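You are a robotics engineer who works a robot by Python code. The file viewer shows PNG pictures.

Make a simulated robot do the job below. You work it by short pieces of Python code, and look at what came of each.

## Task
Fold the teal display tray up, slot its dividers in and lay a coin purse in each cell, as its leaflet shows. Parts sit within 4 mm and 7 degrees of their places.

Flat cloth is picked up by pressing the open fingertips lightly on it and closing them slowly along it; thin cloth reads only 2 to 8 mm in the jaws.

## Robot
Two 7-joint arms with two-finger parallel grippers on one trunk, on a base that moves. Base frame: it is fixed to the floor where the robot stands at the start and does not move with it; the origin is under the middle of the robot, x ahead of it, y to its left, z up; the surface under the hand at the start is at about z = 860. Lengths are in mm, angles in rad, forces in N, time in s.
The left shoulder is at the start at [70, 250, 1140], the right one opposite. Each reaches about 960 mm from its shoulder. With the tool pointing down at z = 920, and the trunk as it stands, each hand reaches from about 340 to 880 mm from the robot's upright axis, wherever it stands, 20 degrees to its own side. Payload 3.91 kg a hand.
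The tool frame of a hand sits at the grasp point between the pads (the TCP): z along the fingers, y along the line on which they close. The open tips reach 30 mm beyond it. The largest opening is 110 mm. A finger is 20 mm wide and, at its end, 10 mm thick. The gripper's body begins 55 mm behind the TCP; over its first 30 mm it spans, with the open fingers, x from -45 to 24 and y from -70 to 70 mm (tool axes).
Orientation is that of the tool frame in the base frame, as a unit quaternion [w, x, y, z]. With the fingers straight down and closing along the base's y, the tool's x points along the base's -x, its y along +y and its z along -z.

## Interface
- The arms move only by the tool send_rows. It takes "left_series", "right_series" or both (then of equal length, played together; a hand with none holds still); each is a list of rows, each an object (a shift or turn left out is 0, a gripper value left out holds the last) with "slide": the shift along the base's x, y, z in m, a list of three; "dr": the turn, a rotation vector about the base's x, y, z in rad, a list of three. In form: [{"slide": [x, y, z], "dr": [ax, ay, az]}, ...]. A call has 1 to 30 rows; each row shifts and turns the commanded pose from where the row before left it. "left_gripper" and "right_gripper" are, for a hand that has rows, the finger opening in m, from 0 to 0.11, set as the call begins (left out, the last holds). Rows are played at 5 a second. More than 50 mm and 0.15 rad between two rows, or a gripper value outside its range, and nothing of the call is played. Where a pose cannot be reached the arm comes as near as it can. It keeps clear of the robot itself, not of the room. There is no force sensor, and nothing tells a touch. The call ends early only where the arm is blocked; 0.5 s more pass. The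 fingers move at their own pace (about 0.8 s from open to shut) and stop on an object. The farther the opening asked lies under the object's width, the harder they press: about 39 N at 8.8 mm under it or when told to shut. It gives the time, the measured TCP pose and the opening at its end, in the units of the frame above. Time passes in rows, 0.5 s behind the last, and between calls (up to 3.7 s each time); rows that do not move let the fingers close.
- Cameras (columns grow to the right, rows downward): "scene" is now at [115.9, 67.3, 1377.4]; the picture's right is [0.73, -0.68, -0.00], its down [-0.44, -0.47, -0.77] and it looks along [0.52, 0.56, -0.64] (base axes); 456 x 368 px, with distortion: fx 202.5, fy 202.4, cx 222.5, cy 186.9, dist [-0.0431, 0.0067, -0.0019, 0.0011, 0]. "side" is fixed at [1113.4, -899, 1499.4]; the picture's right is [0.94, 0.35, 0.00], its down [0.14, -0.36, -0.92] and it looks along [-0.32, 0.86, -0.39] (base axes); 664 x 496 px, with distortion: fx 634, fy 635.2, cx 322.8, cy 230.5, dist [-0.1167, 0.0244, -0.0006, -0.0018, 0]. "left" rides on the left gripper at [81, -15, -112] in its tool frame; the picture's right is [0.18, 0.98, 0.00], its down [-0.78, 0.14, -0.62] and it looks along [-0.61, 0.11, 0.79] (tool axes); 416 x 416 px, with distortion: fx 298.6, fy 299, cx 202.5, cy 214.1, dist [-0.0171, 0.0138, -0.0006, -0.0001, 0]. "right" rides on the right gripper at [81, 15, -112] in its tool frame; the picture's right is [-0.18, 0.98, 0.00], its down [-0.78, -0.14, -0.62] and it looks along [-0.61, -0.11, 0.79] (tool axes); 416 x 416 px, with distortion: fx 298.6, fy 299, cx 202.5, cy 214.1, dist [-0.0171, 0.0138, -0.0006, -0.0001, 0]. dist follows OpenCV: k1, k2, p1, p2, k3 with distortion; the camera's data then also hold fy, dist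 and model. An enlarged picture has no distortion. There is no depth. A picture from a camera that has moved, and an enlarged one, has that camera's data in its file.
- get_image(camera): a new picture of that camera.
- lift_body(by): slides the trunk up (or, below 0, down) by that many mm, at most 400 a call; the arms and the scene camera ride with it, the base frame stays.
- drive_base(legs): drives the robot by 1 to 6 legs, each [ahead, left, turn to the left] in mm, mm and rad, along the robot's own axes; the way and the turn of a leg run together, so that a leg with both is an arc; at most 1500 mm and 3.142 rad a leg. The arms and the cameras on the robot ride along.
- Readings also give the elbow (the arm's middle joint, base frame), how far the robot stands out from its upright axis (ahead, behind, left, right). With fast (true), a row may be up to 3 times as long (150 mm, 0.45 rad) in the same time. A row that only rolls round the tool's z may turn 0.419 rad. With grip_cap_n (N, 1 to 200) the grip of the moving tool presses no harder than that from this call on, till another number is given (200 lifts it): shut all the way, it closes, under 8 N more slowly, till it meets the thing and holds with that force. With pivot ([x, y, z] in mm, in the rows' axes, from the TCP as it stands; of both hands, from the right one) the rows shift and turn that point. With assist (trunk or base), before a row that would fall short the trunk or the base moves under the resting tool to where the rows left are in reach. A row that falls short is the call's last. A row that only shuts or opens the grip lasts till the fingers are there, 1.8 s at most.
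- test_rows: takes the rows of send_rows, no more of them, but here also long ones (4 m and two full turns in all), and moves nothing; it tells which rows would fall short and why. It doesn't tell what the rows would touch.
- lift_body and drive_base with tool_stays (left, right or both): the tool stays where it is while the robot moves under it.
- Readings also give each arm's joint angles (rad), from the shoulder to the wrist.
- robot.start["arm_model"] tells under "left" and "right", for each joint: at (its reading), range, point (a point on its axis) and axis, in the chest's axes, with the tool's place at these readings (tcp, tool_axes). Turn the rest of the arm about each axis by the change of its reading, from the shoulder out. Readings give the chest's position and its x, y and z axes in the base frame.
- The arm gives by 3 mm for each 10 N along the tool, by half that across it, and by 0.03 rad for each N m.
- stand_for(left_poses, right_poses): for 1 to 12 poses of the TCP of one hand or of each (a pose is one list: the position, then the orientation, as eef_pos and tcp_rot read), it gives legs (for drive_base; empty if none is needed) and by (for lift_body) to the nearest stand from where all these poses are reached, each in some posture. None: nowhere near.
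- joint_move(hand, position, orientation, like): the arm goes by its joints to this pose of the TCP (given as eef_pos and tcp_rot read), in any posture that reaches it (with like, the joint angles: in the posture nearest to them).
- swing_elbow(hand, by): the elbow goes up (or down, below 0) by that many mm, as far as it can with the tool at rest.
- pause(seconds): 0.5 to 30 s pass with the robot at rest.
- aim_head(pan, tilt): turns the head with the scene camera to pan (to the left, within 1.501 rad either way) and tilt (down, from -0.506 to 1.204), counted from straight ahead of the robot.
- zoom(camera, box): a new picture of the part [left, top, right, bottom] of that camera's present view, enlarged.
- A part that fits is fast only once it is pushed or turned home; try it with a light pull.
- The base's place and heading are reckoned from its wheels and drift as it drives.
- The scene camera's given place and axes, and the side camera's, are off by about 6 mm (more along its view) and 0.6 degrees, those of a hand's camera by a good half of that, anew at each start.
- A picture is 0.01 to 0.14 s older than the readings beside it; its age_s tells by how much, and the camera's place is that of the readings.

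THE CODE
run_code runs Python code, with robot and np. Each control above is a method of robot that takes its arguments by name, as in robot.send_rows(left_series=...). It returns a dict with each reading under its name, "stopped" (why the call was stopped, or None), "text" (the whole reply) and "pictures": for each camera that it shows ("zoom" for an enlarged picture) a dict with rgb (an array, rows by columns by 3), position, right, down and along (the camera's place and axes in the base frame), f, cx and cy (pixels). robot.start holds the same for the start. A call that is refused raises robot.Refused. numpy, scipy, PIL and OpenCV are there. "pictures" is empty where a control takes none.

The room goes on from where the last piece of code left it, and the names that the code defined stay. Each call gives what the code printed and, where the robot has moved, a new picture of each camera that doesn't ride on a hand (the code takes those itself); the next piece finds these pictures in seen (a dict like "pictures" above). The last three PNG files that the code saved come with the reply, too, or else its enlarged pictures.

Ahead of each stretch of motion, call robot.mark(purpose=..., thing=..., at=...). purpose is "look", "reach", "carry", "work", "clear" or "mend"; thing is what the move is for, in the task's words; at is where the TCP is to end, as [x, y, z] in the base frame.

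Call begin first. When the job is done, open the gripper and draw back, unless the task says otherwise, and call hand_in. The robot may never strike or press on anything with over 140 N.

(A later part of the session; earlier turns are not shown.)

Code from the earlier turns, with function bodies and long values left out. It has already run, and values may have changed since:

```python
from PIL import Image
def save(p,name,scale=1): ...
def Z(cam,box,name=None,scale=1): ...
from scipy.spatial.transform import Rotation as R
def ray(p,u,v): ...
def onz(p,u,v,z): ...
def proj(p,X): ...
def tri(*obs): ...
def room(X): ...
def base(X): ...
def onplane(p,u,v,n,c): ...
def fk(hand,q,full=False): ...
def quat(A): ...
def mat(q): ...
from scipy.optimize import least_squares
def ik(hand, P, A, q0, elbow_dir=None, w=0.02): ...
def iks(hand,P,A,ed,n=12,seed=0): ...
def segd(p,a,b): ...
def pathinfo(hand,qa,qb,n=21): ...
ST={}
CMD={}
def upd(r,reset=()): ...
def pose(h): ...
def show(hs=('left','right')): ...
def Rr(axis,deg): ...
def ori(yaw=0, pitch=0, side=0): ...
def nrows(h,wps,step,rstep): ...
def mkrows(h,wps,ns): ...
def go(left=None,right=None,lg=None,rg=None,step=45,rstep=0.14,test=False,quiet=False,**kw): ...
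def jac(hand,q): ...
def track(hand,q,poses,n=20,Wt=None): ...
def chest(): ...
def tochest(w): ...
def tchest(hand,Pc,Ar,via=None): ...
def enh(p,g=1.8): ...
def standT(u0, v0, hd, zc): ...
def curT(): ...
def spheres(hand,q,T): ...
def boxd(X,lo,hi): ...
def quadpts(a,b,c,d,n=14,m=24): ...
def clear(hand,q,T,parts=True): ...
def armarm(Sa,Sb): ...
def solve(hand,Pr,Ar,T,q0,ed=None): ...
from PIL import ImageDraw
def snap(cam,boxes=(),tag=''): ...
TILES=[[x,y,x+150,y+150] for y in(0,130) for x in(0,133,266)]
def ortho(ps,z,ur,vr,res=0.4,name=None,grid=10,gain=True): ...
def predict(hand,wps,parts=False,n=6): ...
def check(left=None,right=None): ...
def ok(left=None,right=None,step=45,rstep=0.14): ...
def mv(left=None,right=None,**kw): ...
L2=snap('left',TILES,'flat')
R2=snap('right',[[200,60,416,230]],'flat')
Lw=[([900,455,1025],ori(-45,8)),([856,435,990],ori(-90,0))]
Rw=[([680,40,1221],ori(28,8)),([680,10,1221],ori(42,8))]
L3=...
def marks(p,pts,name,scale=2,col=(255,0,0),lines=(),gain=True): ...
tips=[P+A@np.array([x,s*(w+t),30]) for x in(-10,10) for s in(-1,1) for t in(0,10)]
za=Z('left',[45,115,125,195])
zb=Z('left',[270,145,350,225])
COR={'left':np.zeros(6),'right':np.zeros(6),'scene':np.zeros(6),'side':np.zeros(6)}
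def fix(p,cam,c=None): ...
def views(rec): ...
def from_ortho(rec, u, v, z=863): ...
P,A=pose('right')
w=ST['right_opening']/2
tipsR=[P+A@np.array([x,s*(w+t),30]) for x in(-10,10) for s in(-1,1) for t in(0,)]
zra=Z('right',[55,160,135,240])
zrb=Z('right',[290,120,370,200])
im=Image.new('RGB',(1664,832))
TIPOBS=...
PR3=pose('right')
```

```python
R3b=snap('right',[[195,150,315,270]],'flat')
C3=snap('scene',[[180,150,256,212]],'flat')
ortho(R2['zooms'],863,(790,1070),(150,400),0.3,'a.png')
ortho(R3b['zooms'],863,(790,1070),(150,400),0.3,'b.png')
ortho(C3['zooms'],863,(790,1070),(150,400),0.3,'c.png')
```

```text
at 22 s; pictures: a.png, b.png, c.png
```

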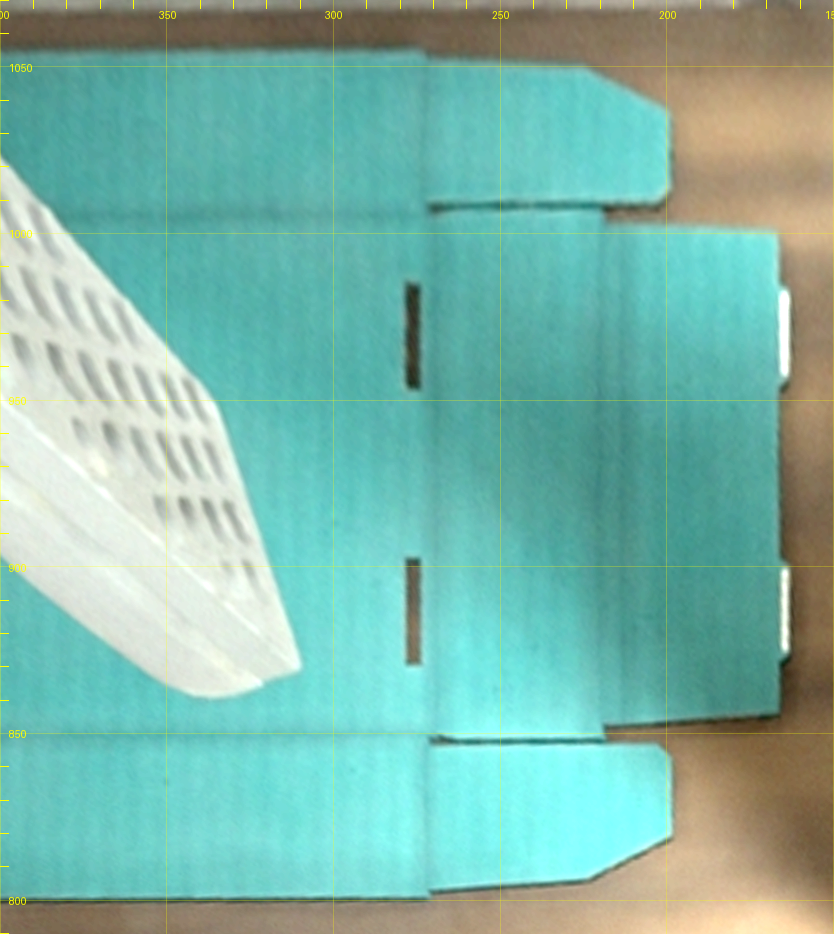

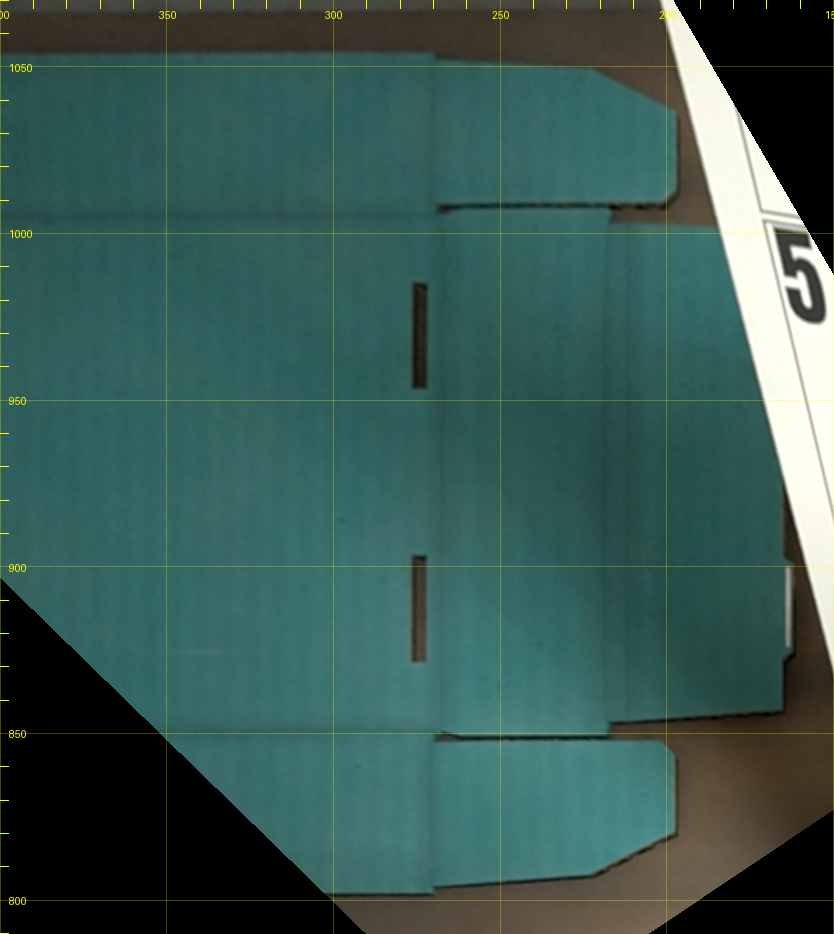

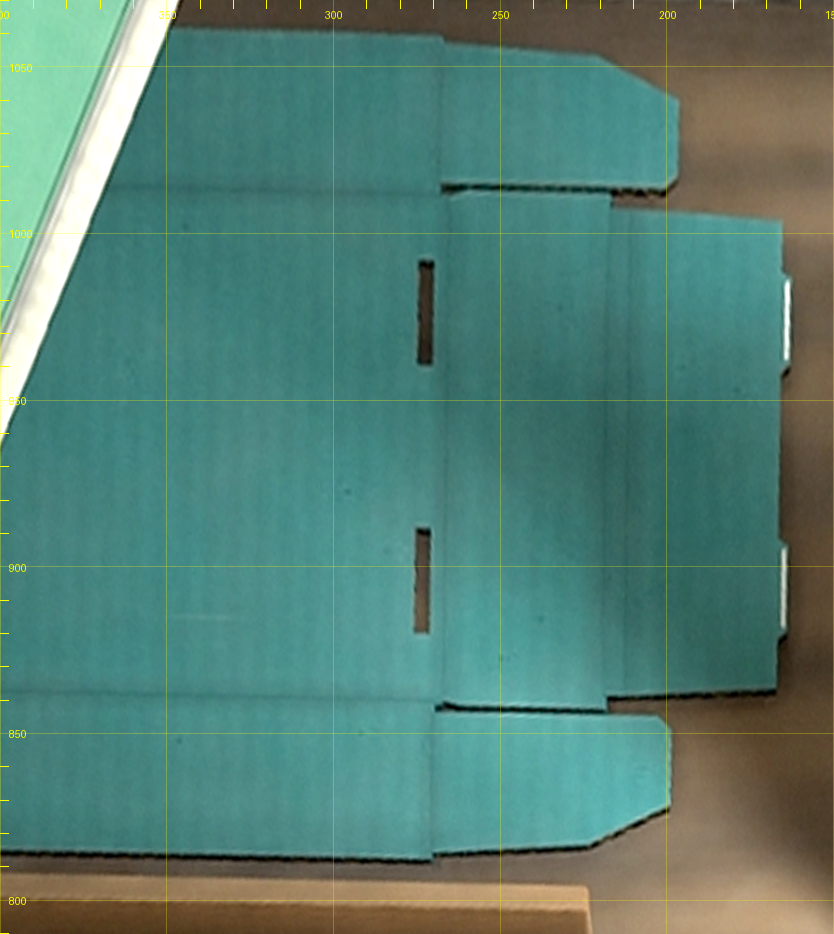

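```python
TIPOBS['right']=[(zra,PR3,[10,-55,30],(401,173)),(zra,PR3,[-10,-55,30],(551,490)),(zrb,PR3,[10,55,30],(1143-832,194)),(zrb,PR3,[-10,55,30],(1116-832,556))]
OB=[]
def ob(rec,name,u,v): OB.append((rec['cam'],*from_ortho(rec,u,v),name))
for rec,L in ((R2,[('wFR',1055.3,272.2),('wNR',800.6,271.3),('sFR',969.2,276.1),('sNR',886.5,276),('cF',1005.5,340),('cN',849.5,340),('eF',1054.9,395),('eN',800.6,395)]),
              (R3b,[('wFR',1054.4,269.5),('wNR',802.1,269.8),('sFR',969.35,274),('sNR',887.45,274.3),('cF',1005.5,340),('cN',850.7,310),('eF',1054.1,395)]),
              (C3,[('wFR',1059.2,267.1),('wNR',812.6,270.7),('sFR',976.25,272.35),('sNR',895.85,273.25),('eN',815.3,395)]),
              (L2,[('sFL',964.6,511.55),('wFL',1048.5,515.25),('cF',1000.9,470),('eF',1049.5,420)]),
              (L3,[('sFL',970.6,519.55),('cF',1006.5,480),('cF',1006.5,400),('eF',1055,380),('cN',854,480),('cN',854,300),('eN',805.5,480),('eN',806,300)])):
    for n,u,v in L: ob(rec,n,u,v)
def resid(x):
    cs={'left':x[0:6],'right':x[6:12],'scene':x[12:18]}; uc,vc,th,z,Wc,We,Le,Ls,As,dy,dz=x[18:]
    r=[]
    for cam,p,uv,n in OB:
        X=room(onz(fix(p,cam,cs[cam]),uv[0],uv[1],z)); d=X[:2]-[uc,vc]; a=d[0]*np.cos(th)+d[1]*np.sin(th); b=-d[0]*np.sin(th)+d[1]*np.cos(th)
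        sa=1 if n[1]=='F' else -1; s=0.6 if cam!='scene' else 1.0
        if n[0] in 'ce': r+=[(a-sa*(Wc if n[0]=='c' else We))/s]
        else:
            sb=1 if n[2]=='L' else -1; r+=[(a-sa*(We if n[0]=='w' else As))/s,(b-sb*(Le if n[0]=='w' else Ls))/s]
    for h in('left','right'):
        for p,(P,A),t,uv in TIPOBS[h]:
            # use the given mount, free of reading noise
            t=np.array(t,float)+[0,np.sign(t[1])*dy,dz]
            r+=list((proj(fix(p,h,cs[h]),P+A@t)[0]*2+0.5-np.array(uv))/12)
    for h,s in(('left',1),('right',1),('scene',1.7)): r+=list(cs[h][:3]/(3*s))+list(cs[h][3:]/(5*s))
    r+=[dy/1.5,dz/1.0,(z-863)/3]
    return np.array(r)
x0=np.r_[np.zeros(18),930,393,0,863,76.5,125,122,118,40.5,0,0]
s=least_squares(resid,x0); x=s.x; print(s.cost); print(x[:18].reshape(3,6)); print(x[18:]); print(s.fun.round(1))
cov=np.linalg.inv(s.jac.T@s.jac); print(np.sqrt(np.diag(cov)))
```

```text
23.305326500243208
[[ -1.39   3.7    3.05  -4.39   1.78   4.6 ]
 [ -1.74  -3.07   9.5   -5.17  -0.72   1.56]
 [  0.55   7.29  -9.34   3.12   0.14 -16.8 ]]
[931.6  392.52   0.   861.87  77.06 125.72 124.65 120.53  40.72   0.94  -0.95]
[ 0.9  0.9 -1.  -0.5 -0.   0.5 -0.9  0.4 -0.1 -1.1  1.  -0.4 -0.8 -0.7  1.4 -0.5  0.2 -0.3  0.6  0.1 -0.1  0.7 -0.2 -1.  -0.1  0.7  0.4 -0.2 -0.  -0.1 -0.1
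  1.  -0.5  0.1 -0.2 -0.7 -0.   0.6 -0.   0.6 -0.2 -0.3  0.5  0.3 -0.6  0.2 -0.1 -0.3 -0.5 -0.3 -0.   0.1  0.1 -0.2  0.1 -0.1 -0.7  0.1 -0.4 -0.5 -0.6 -0.2
  0.8 -0.5  1.2  1.  -0.9  0.4  0.9 -0.6 -1.   3.2 -1.  -0.1  0.3  0.1  1.4 -1.8  0.4  0.  -2.   0.6 -0.9 -0.4]
[0.65 0.77 1.1  3.33 2.81 2.12 0.44 0.68 1.29 1.4  1.43 1.62 3.95 3.78 4.09 4.16 4.38 4.97 0.52 0.58 0.   1.38 0.35 0.48 0.59 0.56 0.28 0.43 0.9 ]
at 22 s; pictures: none, as the robot has not moved
```

```python
COR['left'],COR['right'],COR['scene']=x[0:6],x[6:12],x[12:18]
robot.mark(purpose='reach',thing='near long wall of the display tray',at=list(base([857,445,887])))
Lw=[([857,445,930],ori(-90,0)),([857,445,900],None,15)]
check(Lw)
if mv(Lw):
    L4=snap('left',TILES,'flat')
    ortho(views(L4),862,(760,960),(380,540),0.2,'a.png'); save(L4['full'],'b.png',2)
```

```text
left q_end [ 1.65 -0.32  2.31  1.43  1.35  0.88  0.7 ] {}
arm-arm 58
left tcp [856.2 444.1 900.5] err [-0.8 -0.9  0.5] rot [ 0.1 -0.1  0.2] open 109.9 elbow [ 653.  237. 1326.] q [ 1.68 -0.33  2.32  1.46  1.35  0.87  0.69]
t 23.0 chest [ 191.  164. 1300.] stopped None
at 23 s; pictures: scene, side, a.png, b.png
```

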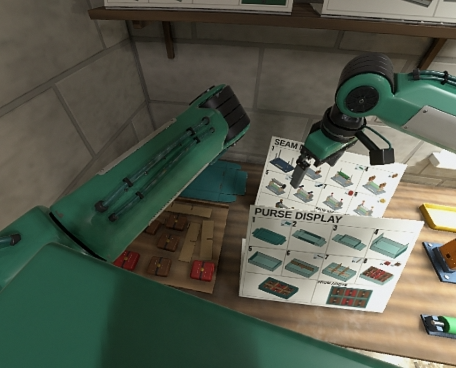

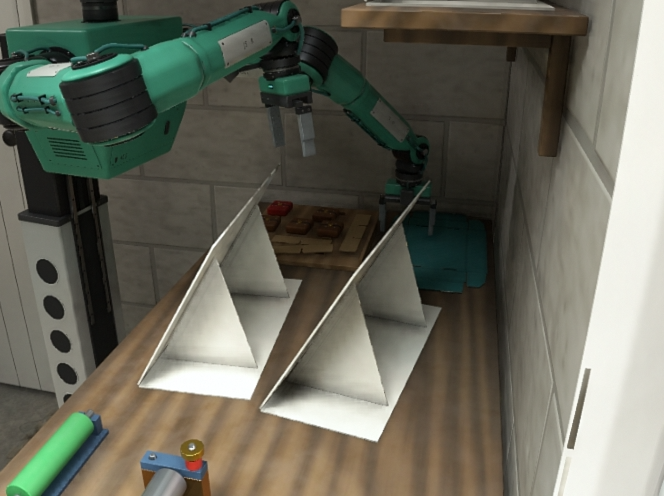

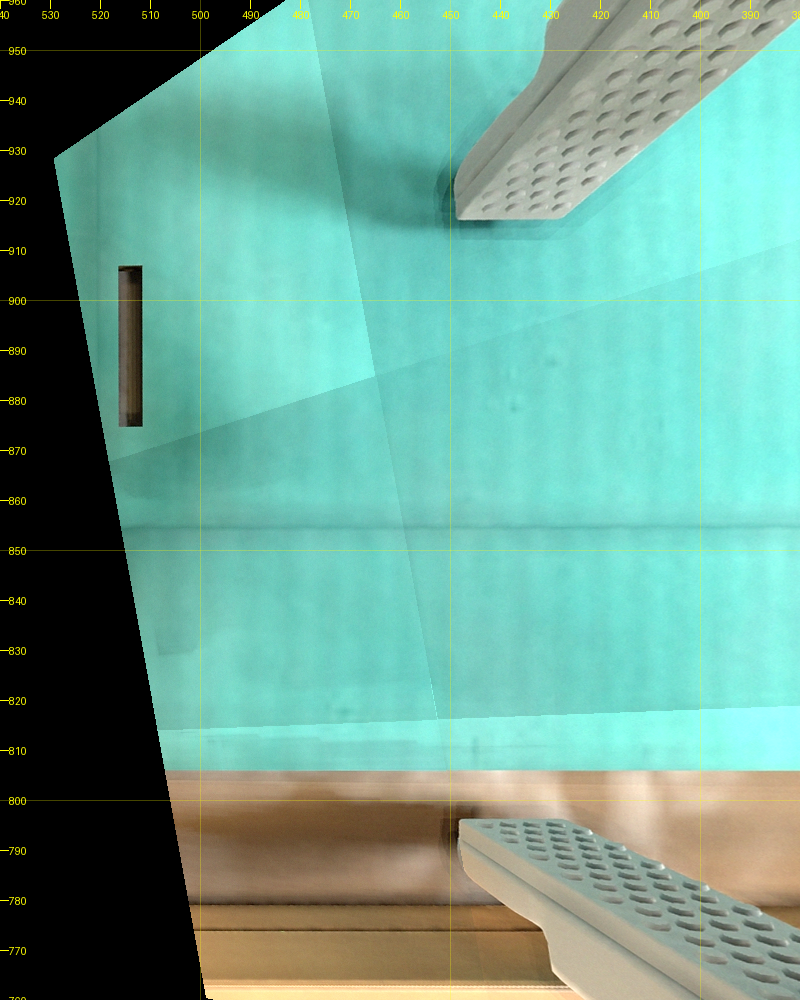

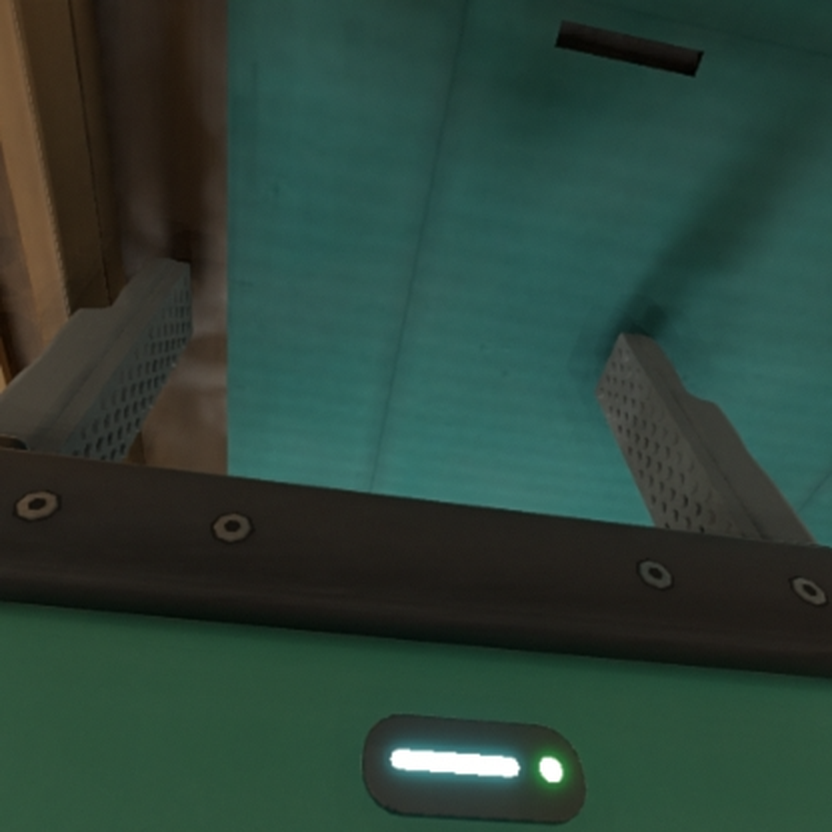

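```python
robot.mark(purpose='work',thing='near long wall of the display tray',at=list(base([859.5,445,887])))
go([([859.5,445,894],None),([859.5,445,886.5],None,4)])
p=Z('left',[45,100,145,200],'a.png',2)
```

```text
left tcp [858.2 445.5 890.6] err [-1.3  0.5  4.1] rot [ 0.2 -0.7  0.1] open 109.7 elbow [ 654.  241. 1318.] q [ 1.66 -0.32  2.33  1.44  1.37  0.85  0.69]
t 24.0 chest [ 189.  163. 1300.] stopped None
at 24 s; pictures: scene, side, a.png
```

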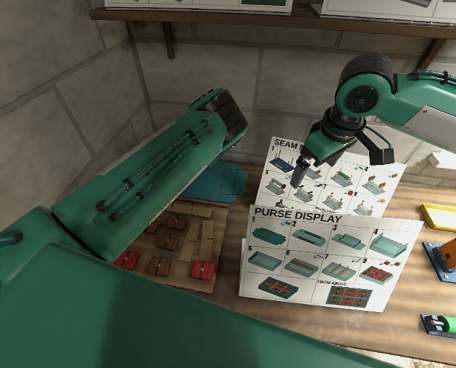

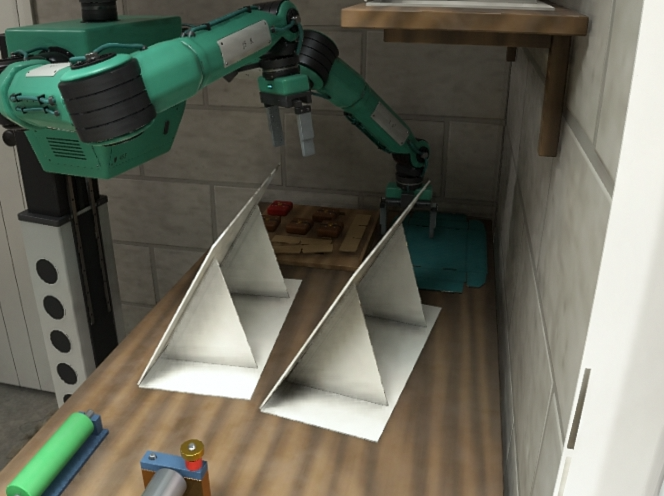

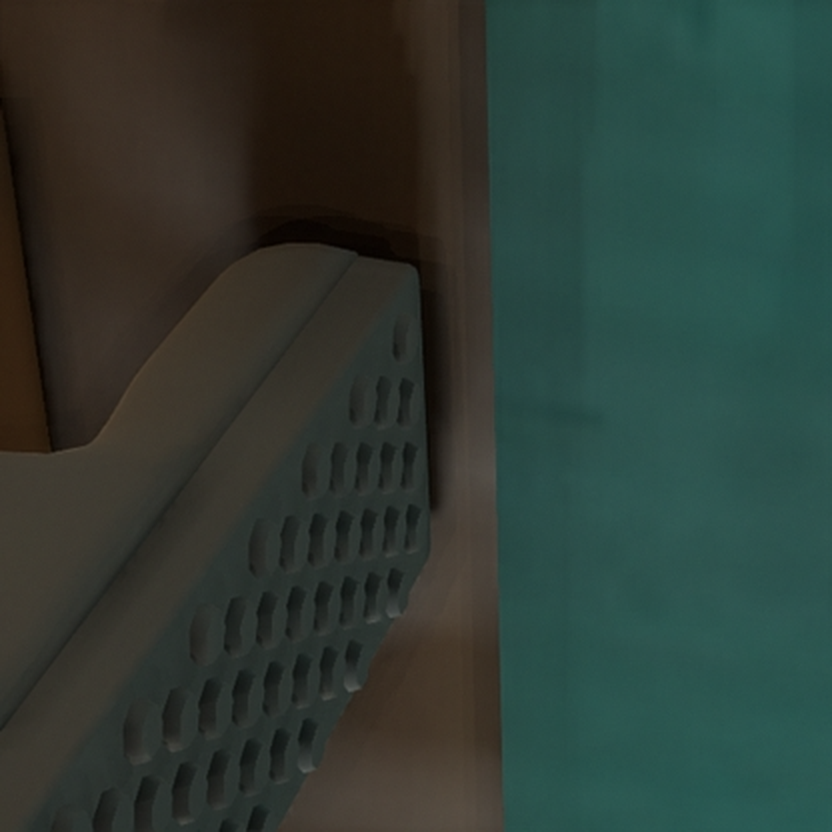

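```python
def hold(hand,n=1): return [(room(CMD[hand][0]),None)]*n
def grip(hand,w,n=1,**kw):
    r=robot.send_rows(**{hand+'_series':[{'slide':[0,0,0]}]*n,hand+'_gripper':w/1000},**kw); upd(r); show((hand,))
    if r['stopped']: print(r['text'])
grip('left',92,grip_cap_n=11)
p=Z('left',[45,100,145,200],'a.png',2); save(robot.get_image(camera='left')['pictures']['left'],'b.png',2)
```

```text
left tcp [858.1 445.8 890.5] err [-1.4  0.8  4. ] rot [-0.2 -1.   0.1] open 98.9 elbow [ 656.  241. 1322.] q [ 1.66 -0.32  2.33  1.45  1.38  0.85  0.68]
t 29.1 chest [ 189.  163. 1300.] stopped None
at 30 s; pictures: scene, side, a.png, b.png
```

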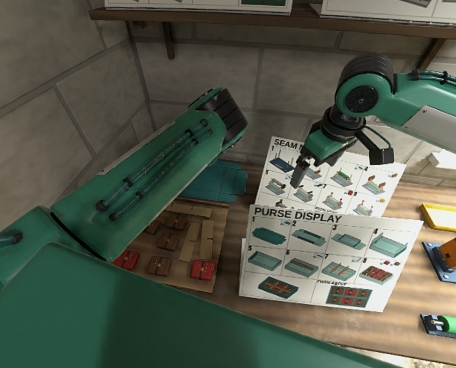

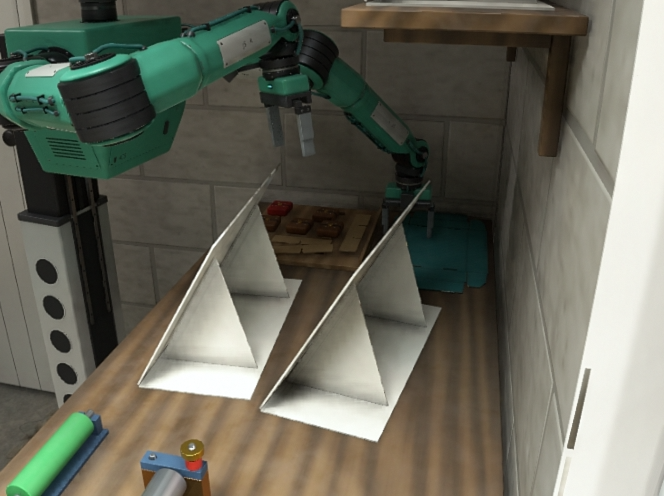

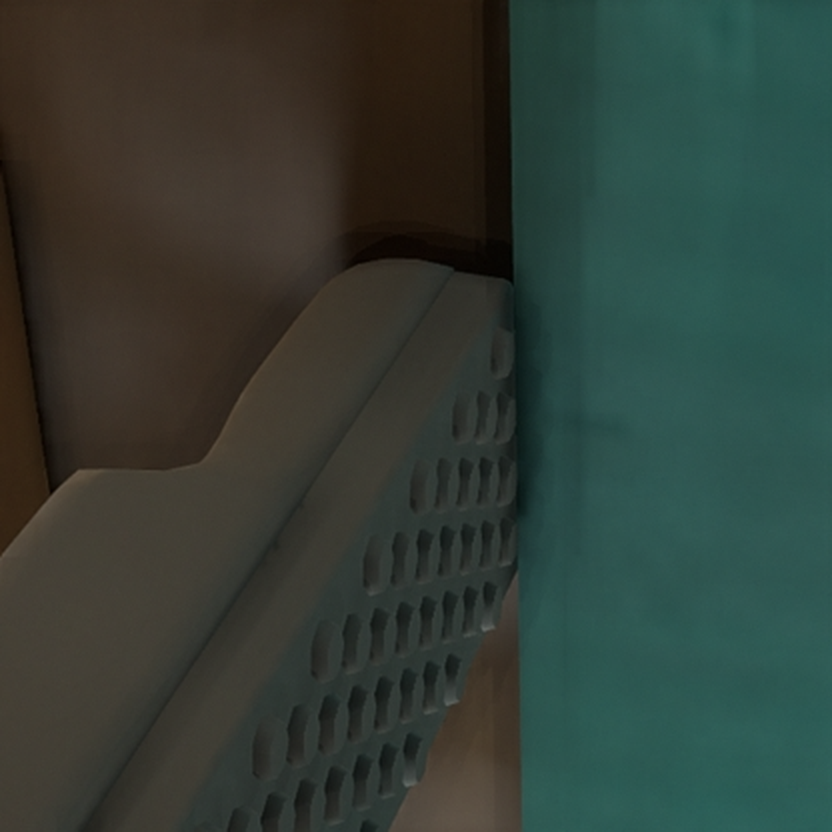

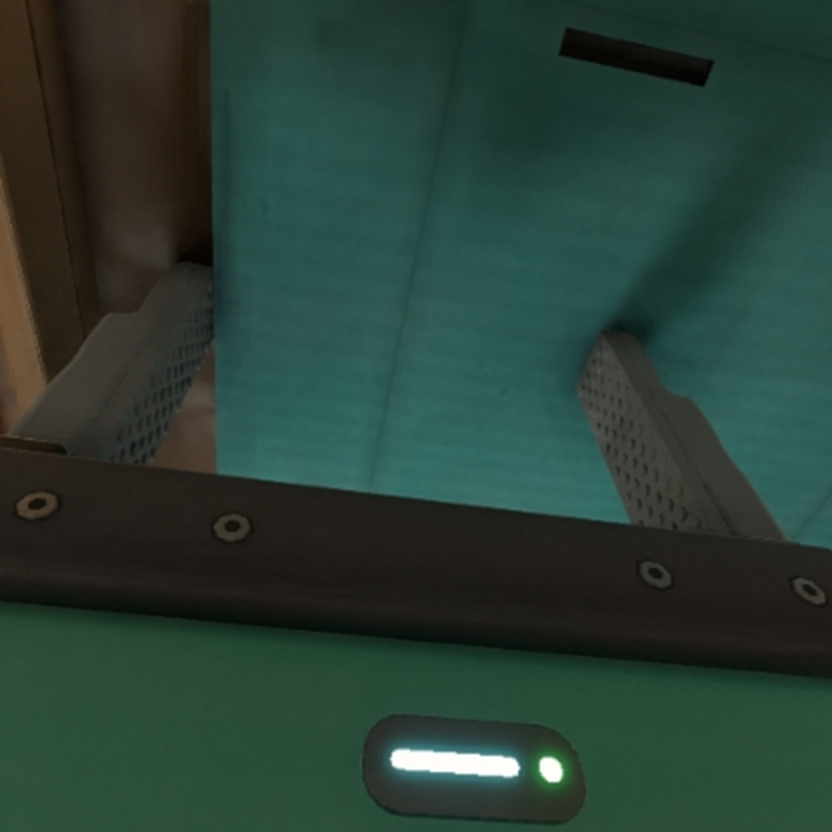

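```python
def compass(Btip,A0,axis,sB,b,L,thetas,dw=0,off=2):
    # Btip: commanded place of the holding tip (room); sB: side of that finger along tool y
    out=[]
    for th in thetas:
        t=np.radians(abs(th)); ph=np.arcsin(min(1,b/L*np.sin(t))); w=b*np.cos(t)+L*np.cos(ph)+dw
        A=Rr(axis,th+1e-9)@A0; out.append((np.array(Btip)-A@np.array([0,sB*(w/2+off),30]),A))
    return out
A0=ori(-90,0); Bt=room(CMD['left'][0])+A0@np.array([0,98.9/2+2,30]); print(Bt)
wp=compass(Bt,A0,[0,1,0],1,52,48.7,[3,6,9,12],dw=-1.8); print([w[0] for w in wp],wp[-1][1][:,2])
print(ok(compass(Bt,A0,[0,1,0],1,52,48.7,[10,20,28],dw=-1.8)))
if mv(wp,lg=70):
    p=Z('left',[45,100,175,230],'a.png',2); save(robot.get_image(camera='left')['pictures']['left'],'b.png',2)
    p=Z('scene',[180,150,256,212],'c.png',2)
```

```text
[910.95 445.   856.5 ]
[array([861.21, 445.  , 889.15]), array([863.21, 445.  , 891.68]), array([865.48, 445.  , 894.08]), array([868.01, 445.  , 896.3 ])] [-0.21  0.   -0.98]
True
left tcp [868.1 444.2 901.4] err [ 0.1 -0.8  5.1] rot [ 0.1 -1.3 -0.1] open 83.9 elbow [ 662.  254. 1297.] q [ 1.6  -0.28  2.24  1.25  1.16  1.1   0.9 ]
t 32.9 chest [ 192.  163. 1301.] stopped None
at 33 s; pictures: scene, side, a.png, b.png, c.png
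```

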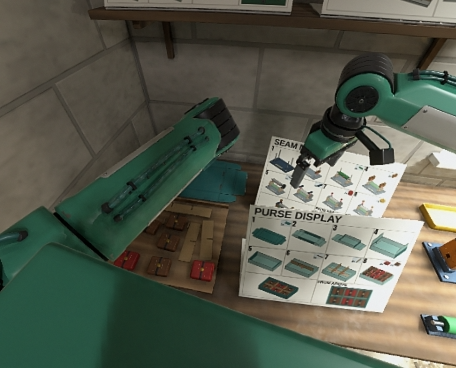

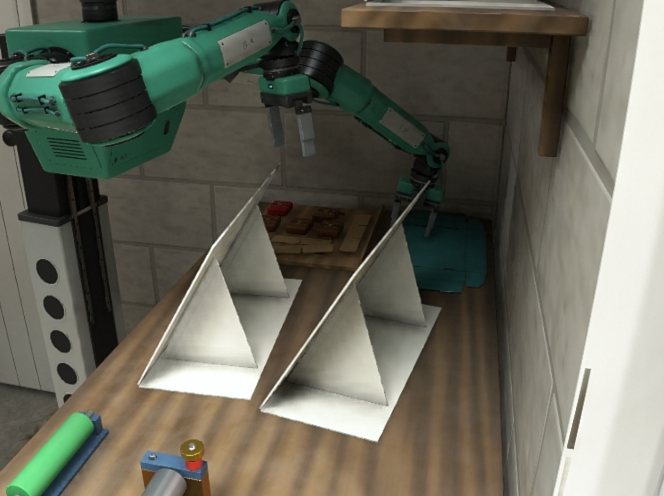

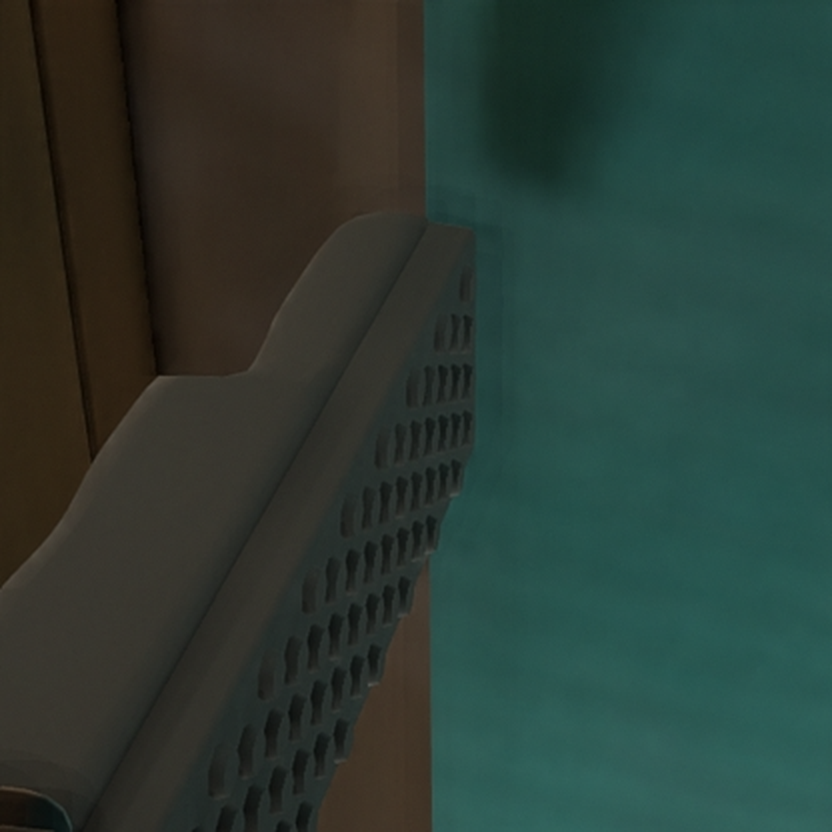

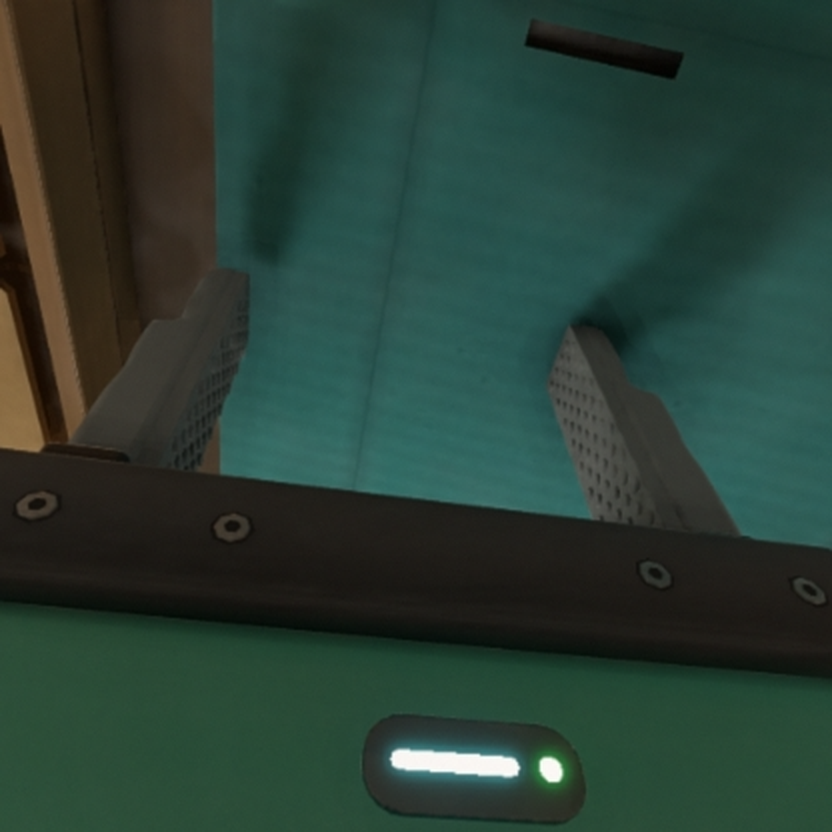

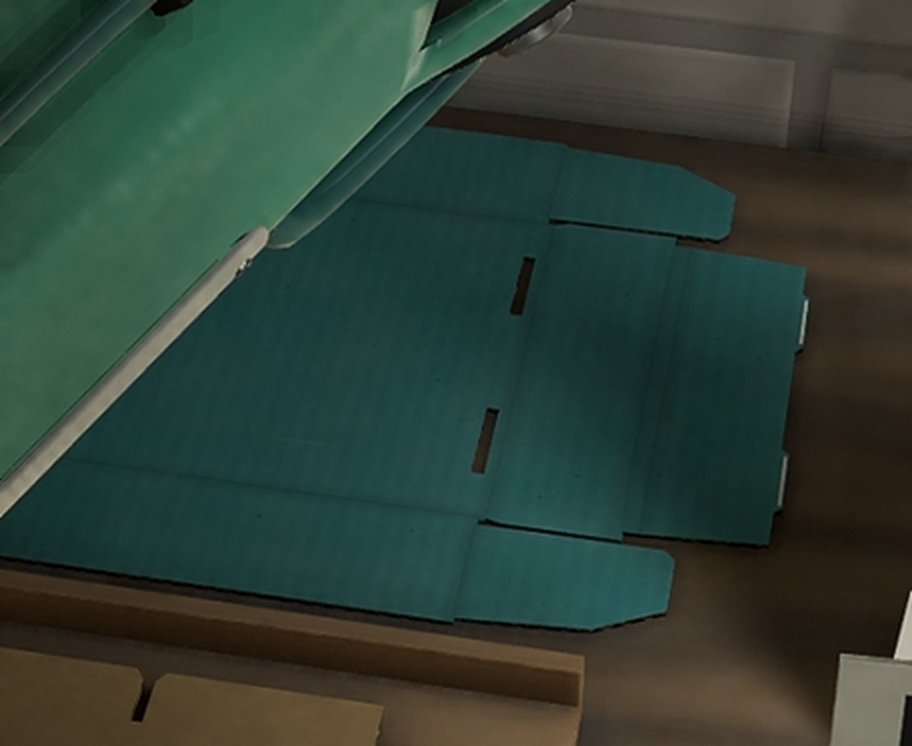

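```python
L5=snap('left',TILES,'after1')
ortho(views(L5),862,(760,960),(380,540),0.2,'a.png')
C5=snap('scene',[[180,150,256,212]],'after1'); ortho(views(C5),862,(770,1070),(150,400),0.3,'b.png')
R5=snap('right',[[215,140,295,220]]); save(enh(R5['zooms'][0]),'c.png',2)
```

```text
at 33 s; pictures: a.png, b.png, c.png
```

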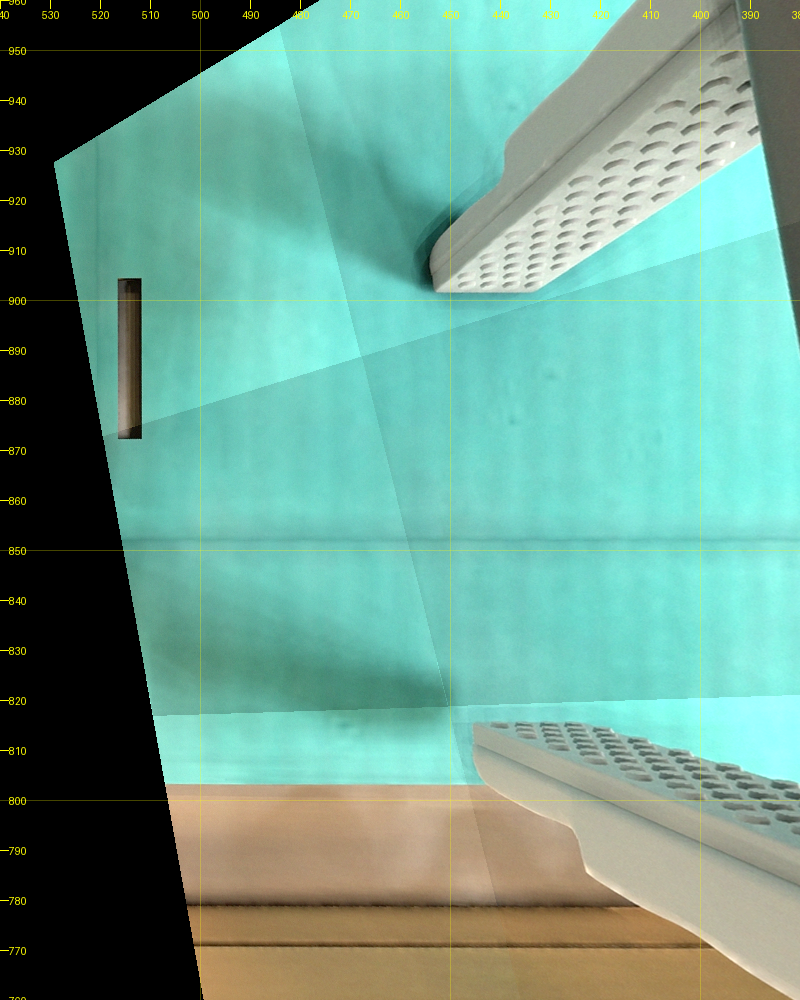

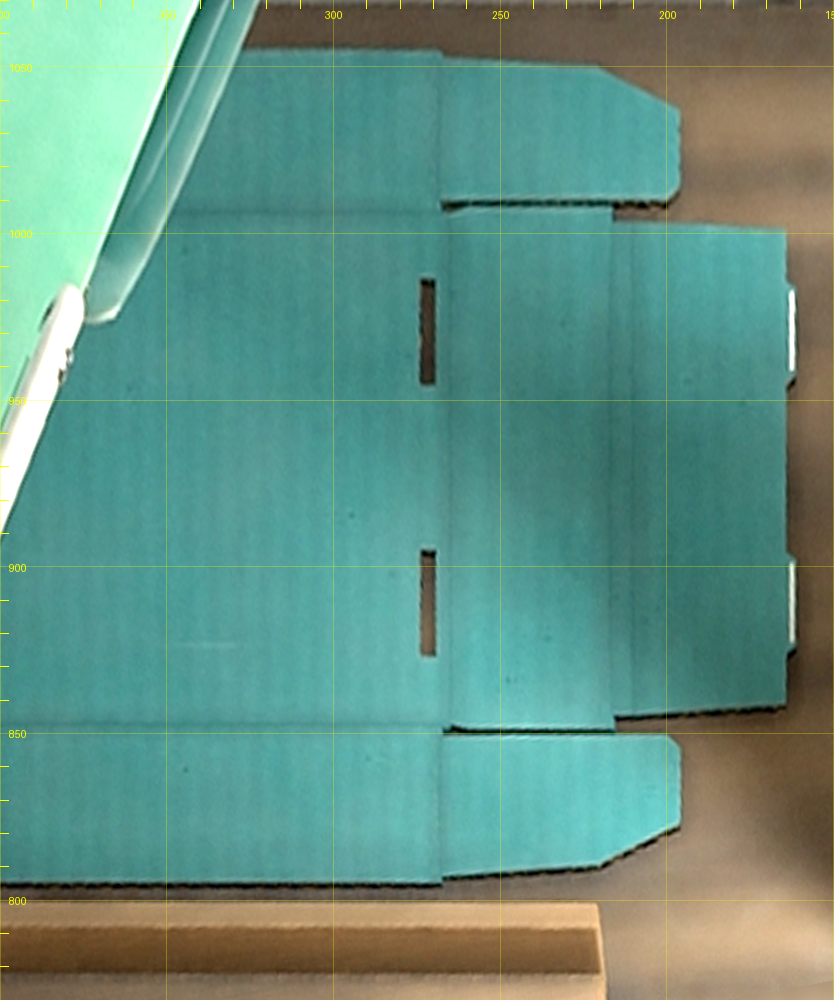

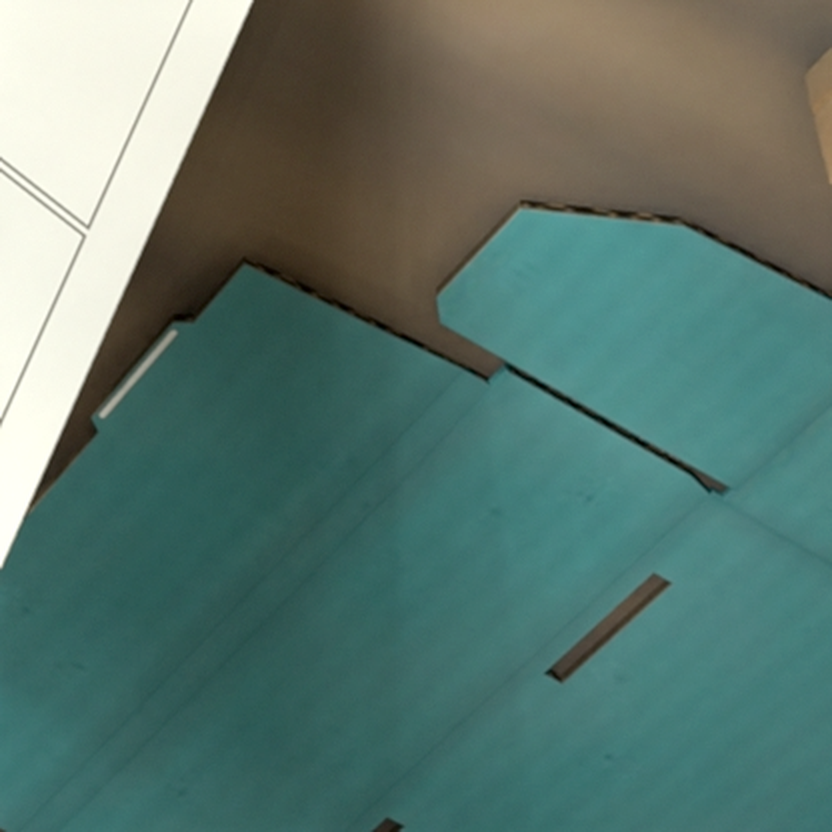

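```python
robot.mark(purpose='mend',thing='near long wall of the display tray',at=list(base([857,445,887])))
go([([866,445,907],ori(-90,-9),10),([857,445,897],ori(-90,1),8),([857,445,897],None),([857,445,886.5],None,5)],lg=110,rstep=0.08)
def tipsz(hand):
    P,A=pose(hand); w=ST[hand+'_opening']/2
    return [room(P+A@np.array([0,s*w,30])).round(2) for s in(-1,1)]
print(tipsz('left'))
za=Z('left',[70,115,140,185]); save(enh(za),'a.png',2)
```

```text
left tcp [856.6 445.5 890.8] err [-0.4  0.5  4.3] rot [ 0.1 -0.5  0.1] open 109.4 elbow [ 655.  240. 1324.] q [ 1.67 -0.32  2.34  1.46  1.38  0.84  0.66]
t 35.8 chest [ 191.  162. 1302.] stopped None
[array([802.71, 445.42, 859.41]), array([912.08, 445.57, 862.21])]
at 36 s; pictures: scene, side, a.png
```

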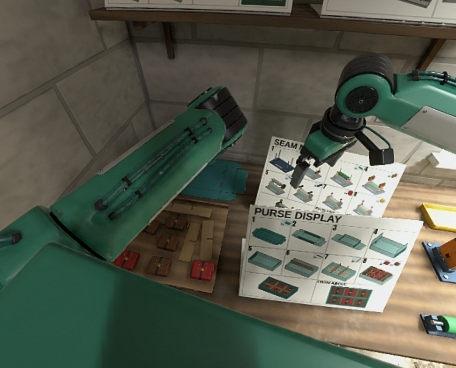

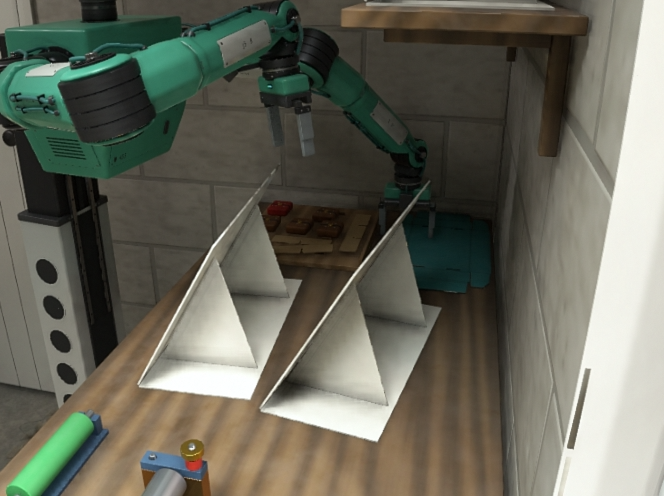

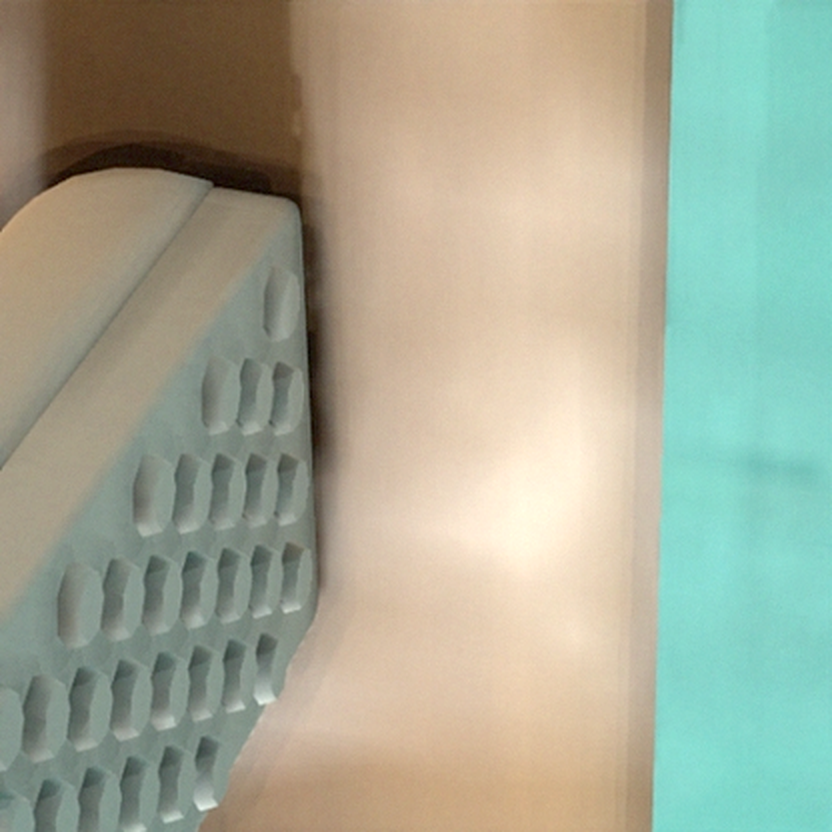

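```python
pa=fix(za,'left'); e=[room(onz(pa,u/2,v/2,862.2)) for u,v in((673,10),(653,820))]; print(e)
g=np.mean([a[0] for a in e])-tipsz('left')[0][0]; print('gap',g)
grip('left',ST['left_opening']-g-2.5,grip_cap_n=10)
print(tipsz('left'))
za=Z('left',[85,115,155,185]); save(enh(za),'a.png',2)
```

```text
[array([816.04, 465.31, 862.2 ]), array([815.78, 426.87, 862.2 ])]
gap 13.199977518311812
left tcp [856.6 445.7 891.6] err [-0.4  0.7  5.1] rot [-0.  -0.7 -0.2] open 95.0 elbow [ 655.  240. 1324.] q [ 1.67 -0.32  2.34  1.46  1.38  0.83  0.66]
t 36.9 chest [ 191.  163. 1302.] stopped None
[array([809.97, 445.79, 860.2 ]), array([904.93, 445.52, 863.02])]
at 37 s; pictures: scene, side, a.png
```

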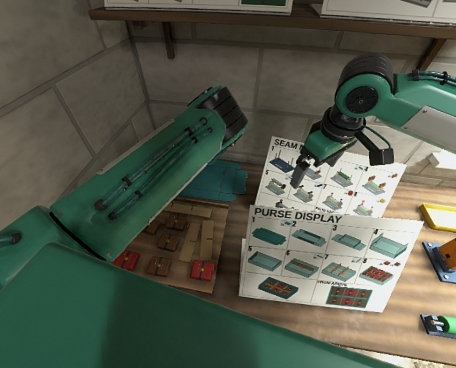

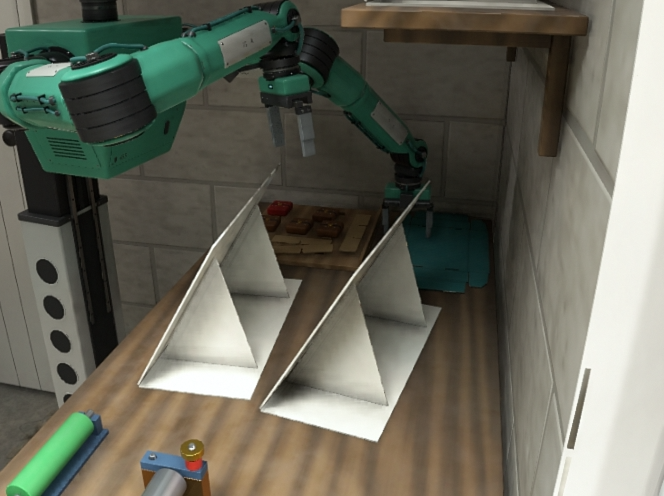

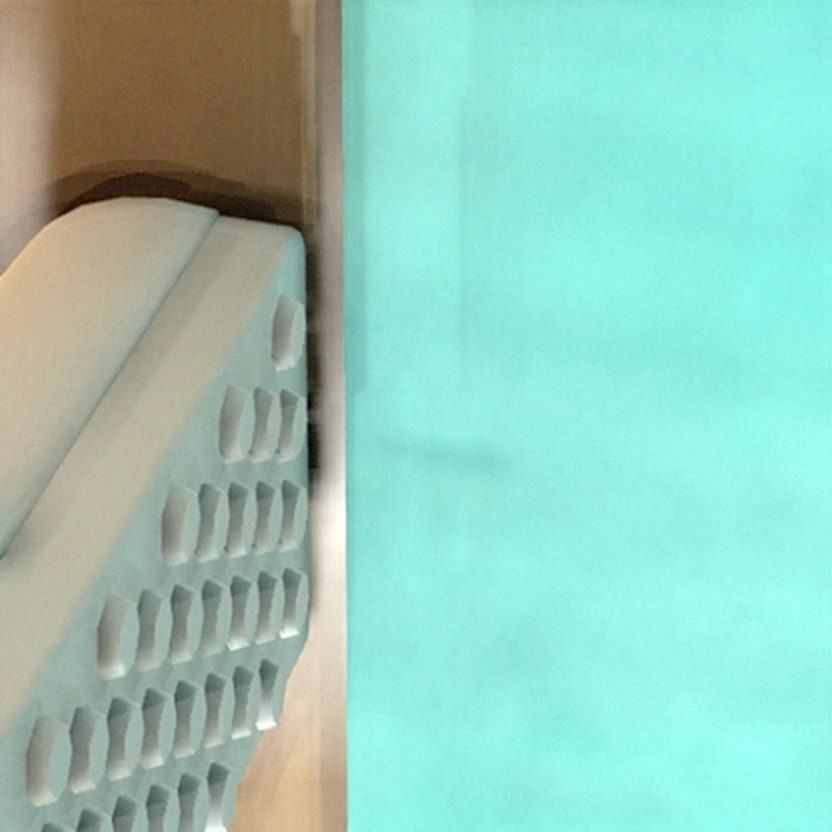

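```python
za0=Z('left',[85,115,155,185])
grip('left',90.3,grip_cap_n=10)
print(tipsz('left'))
za=Z('left',[85,115,155,185]); im=Image.new('RGB',(1664,832)); im.paste(marks(za0,[],None),(0,0)); im.paste(marks(za,[],None),(832,0)); im.save('a.png')
```

```text
left tcp [856.5 445.7 891.6] err [-0.5  0.7  5.1] rot [-0.  -0.7 -0.2] open 92.2 elbow [ 655.  240. 1324.] q [ 1.67 -0.32  2.34  1.46  1.38  0.83  0.66]
t 37.3 chest [ 191.  163. 1302.] stopped None
[array([811.27, 445.8 , 860.24]), array([903.43, 445.54, 862.98])]
at 37 s; pictures: scene, side, a.png
```

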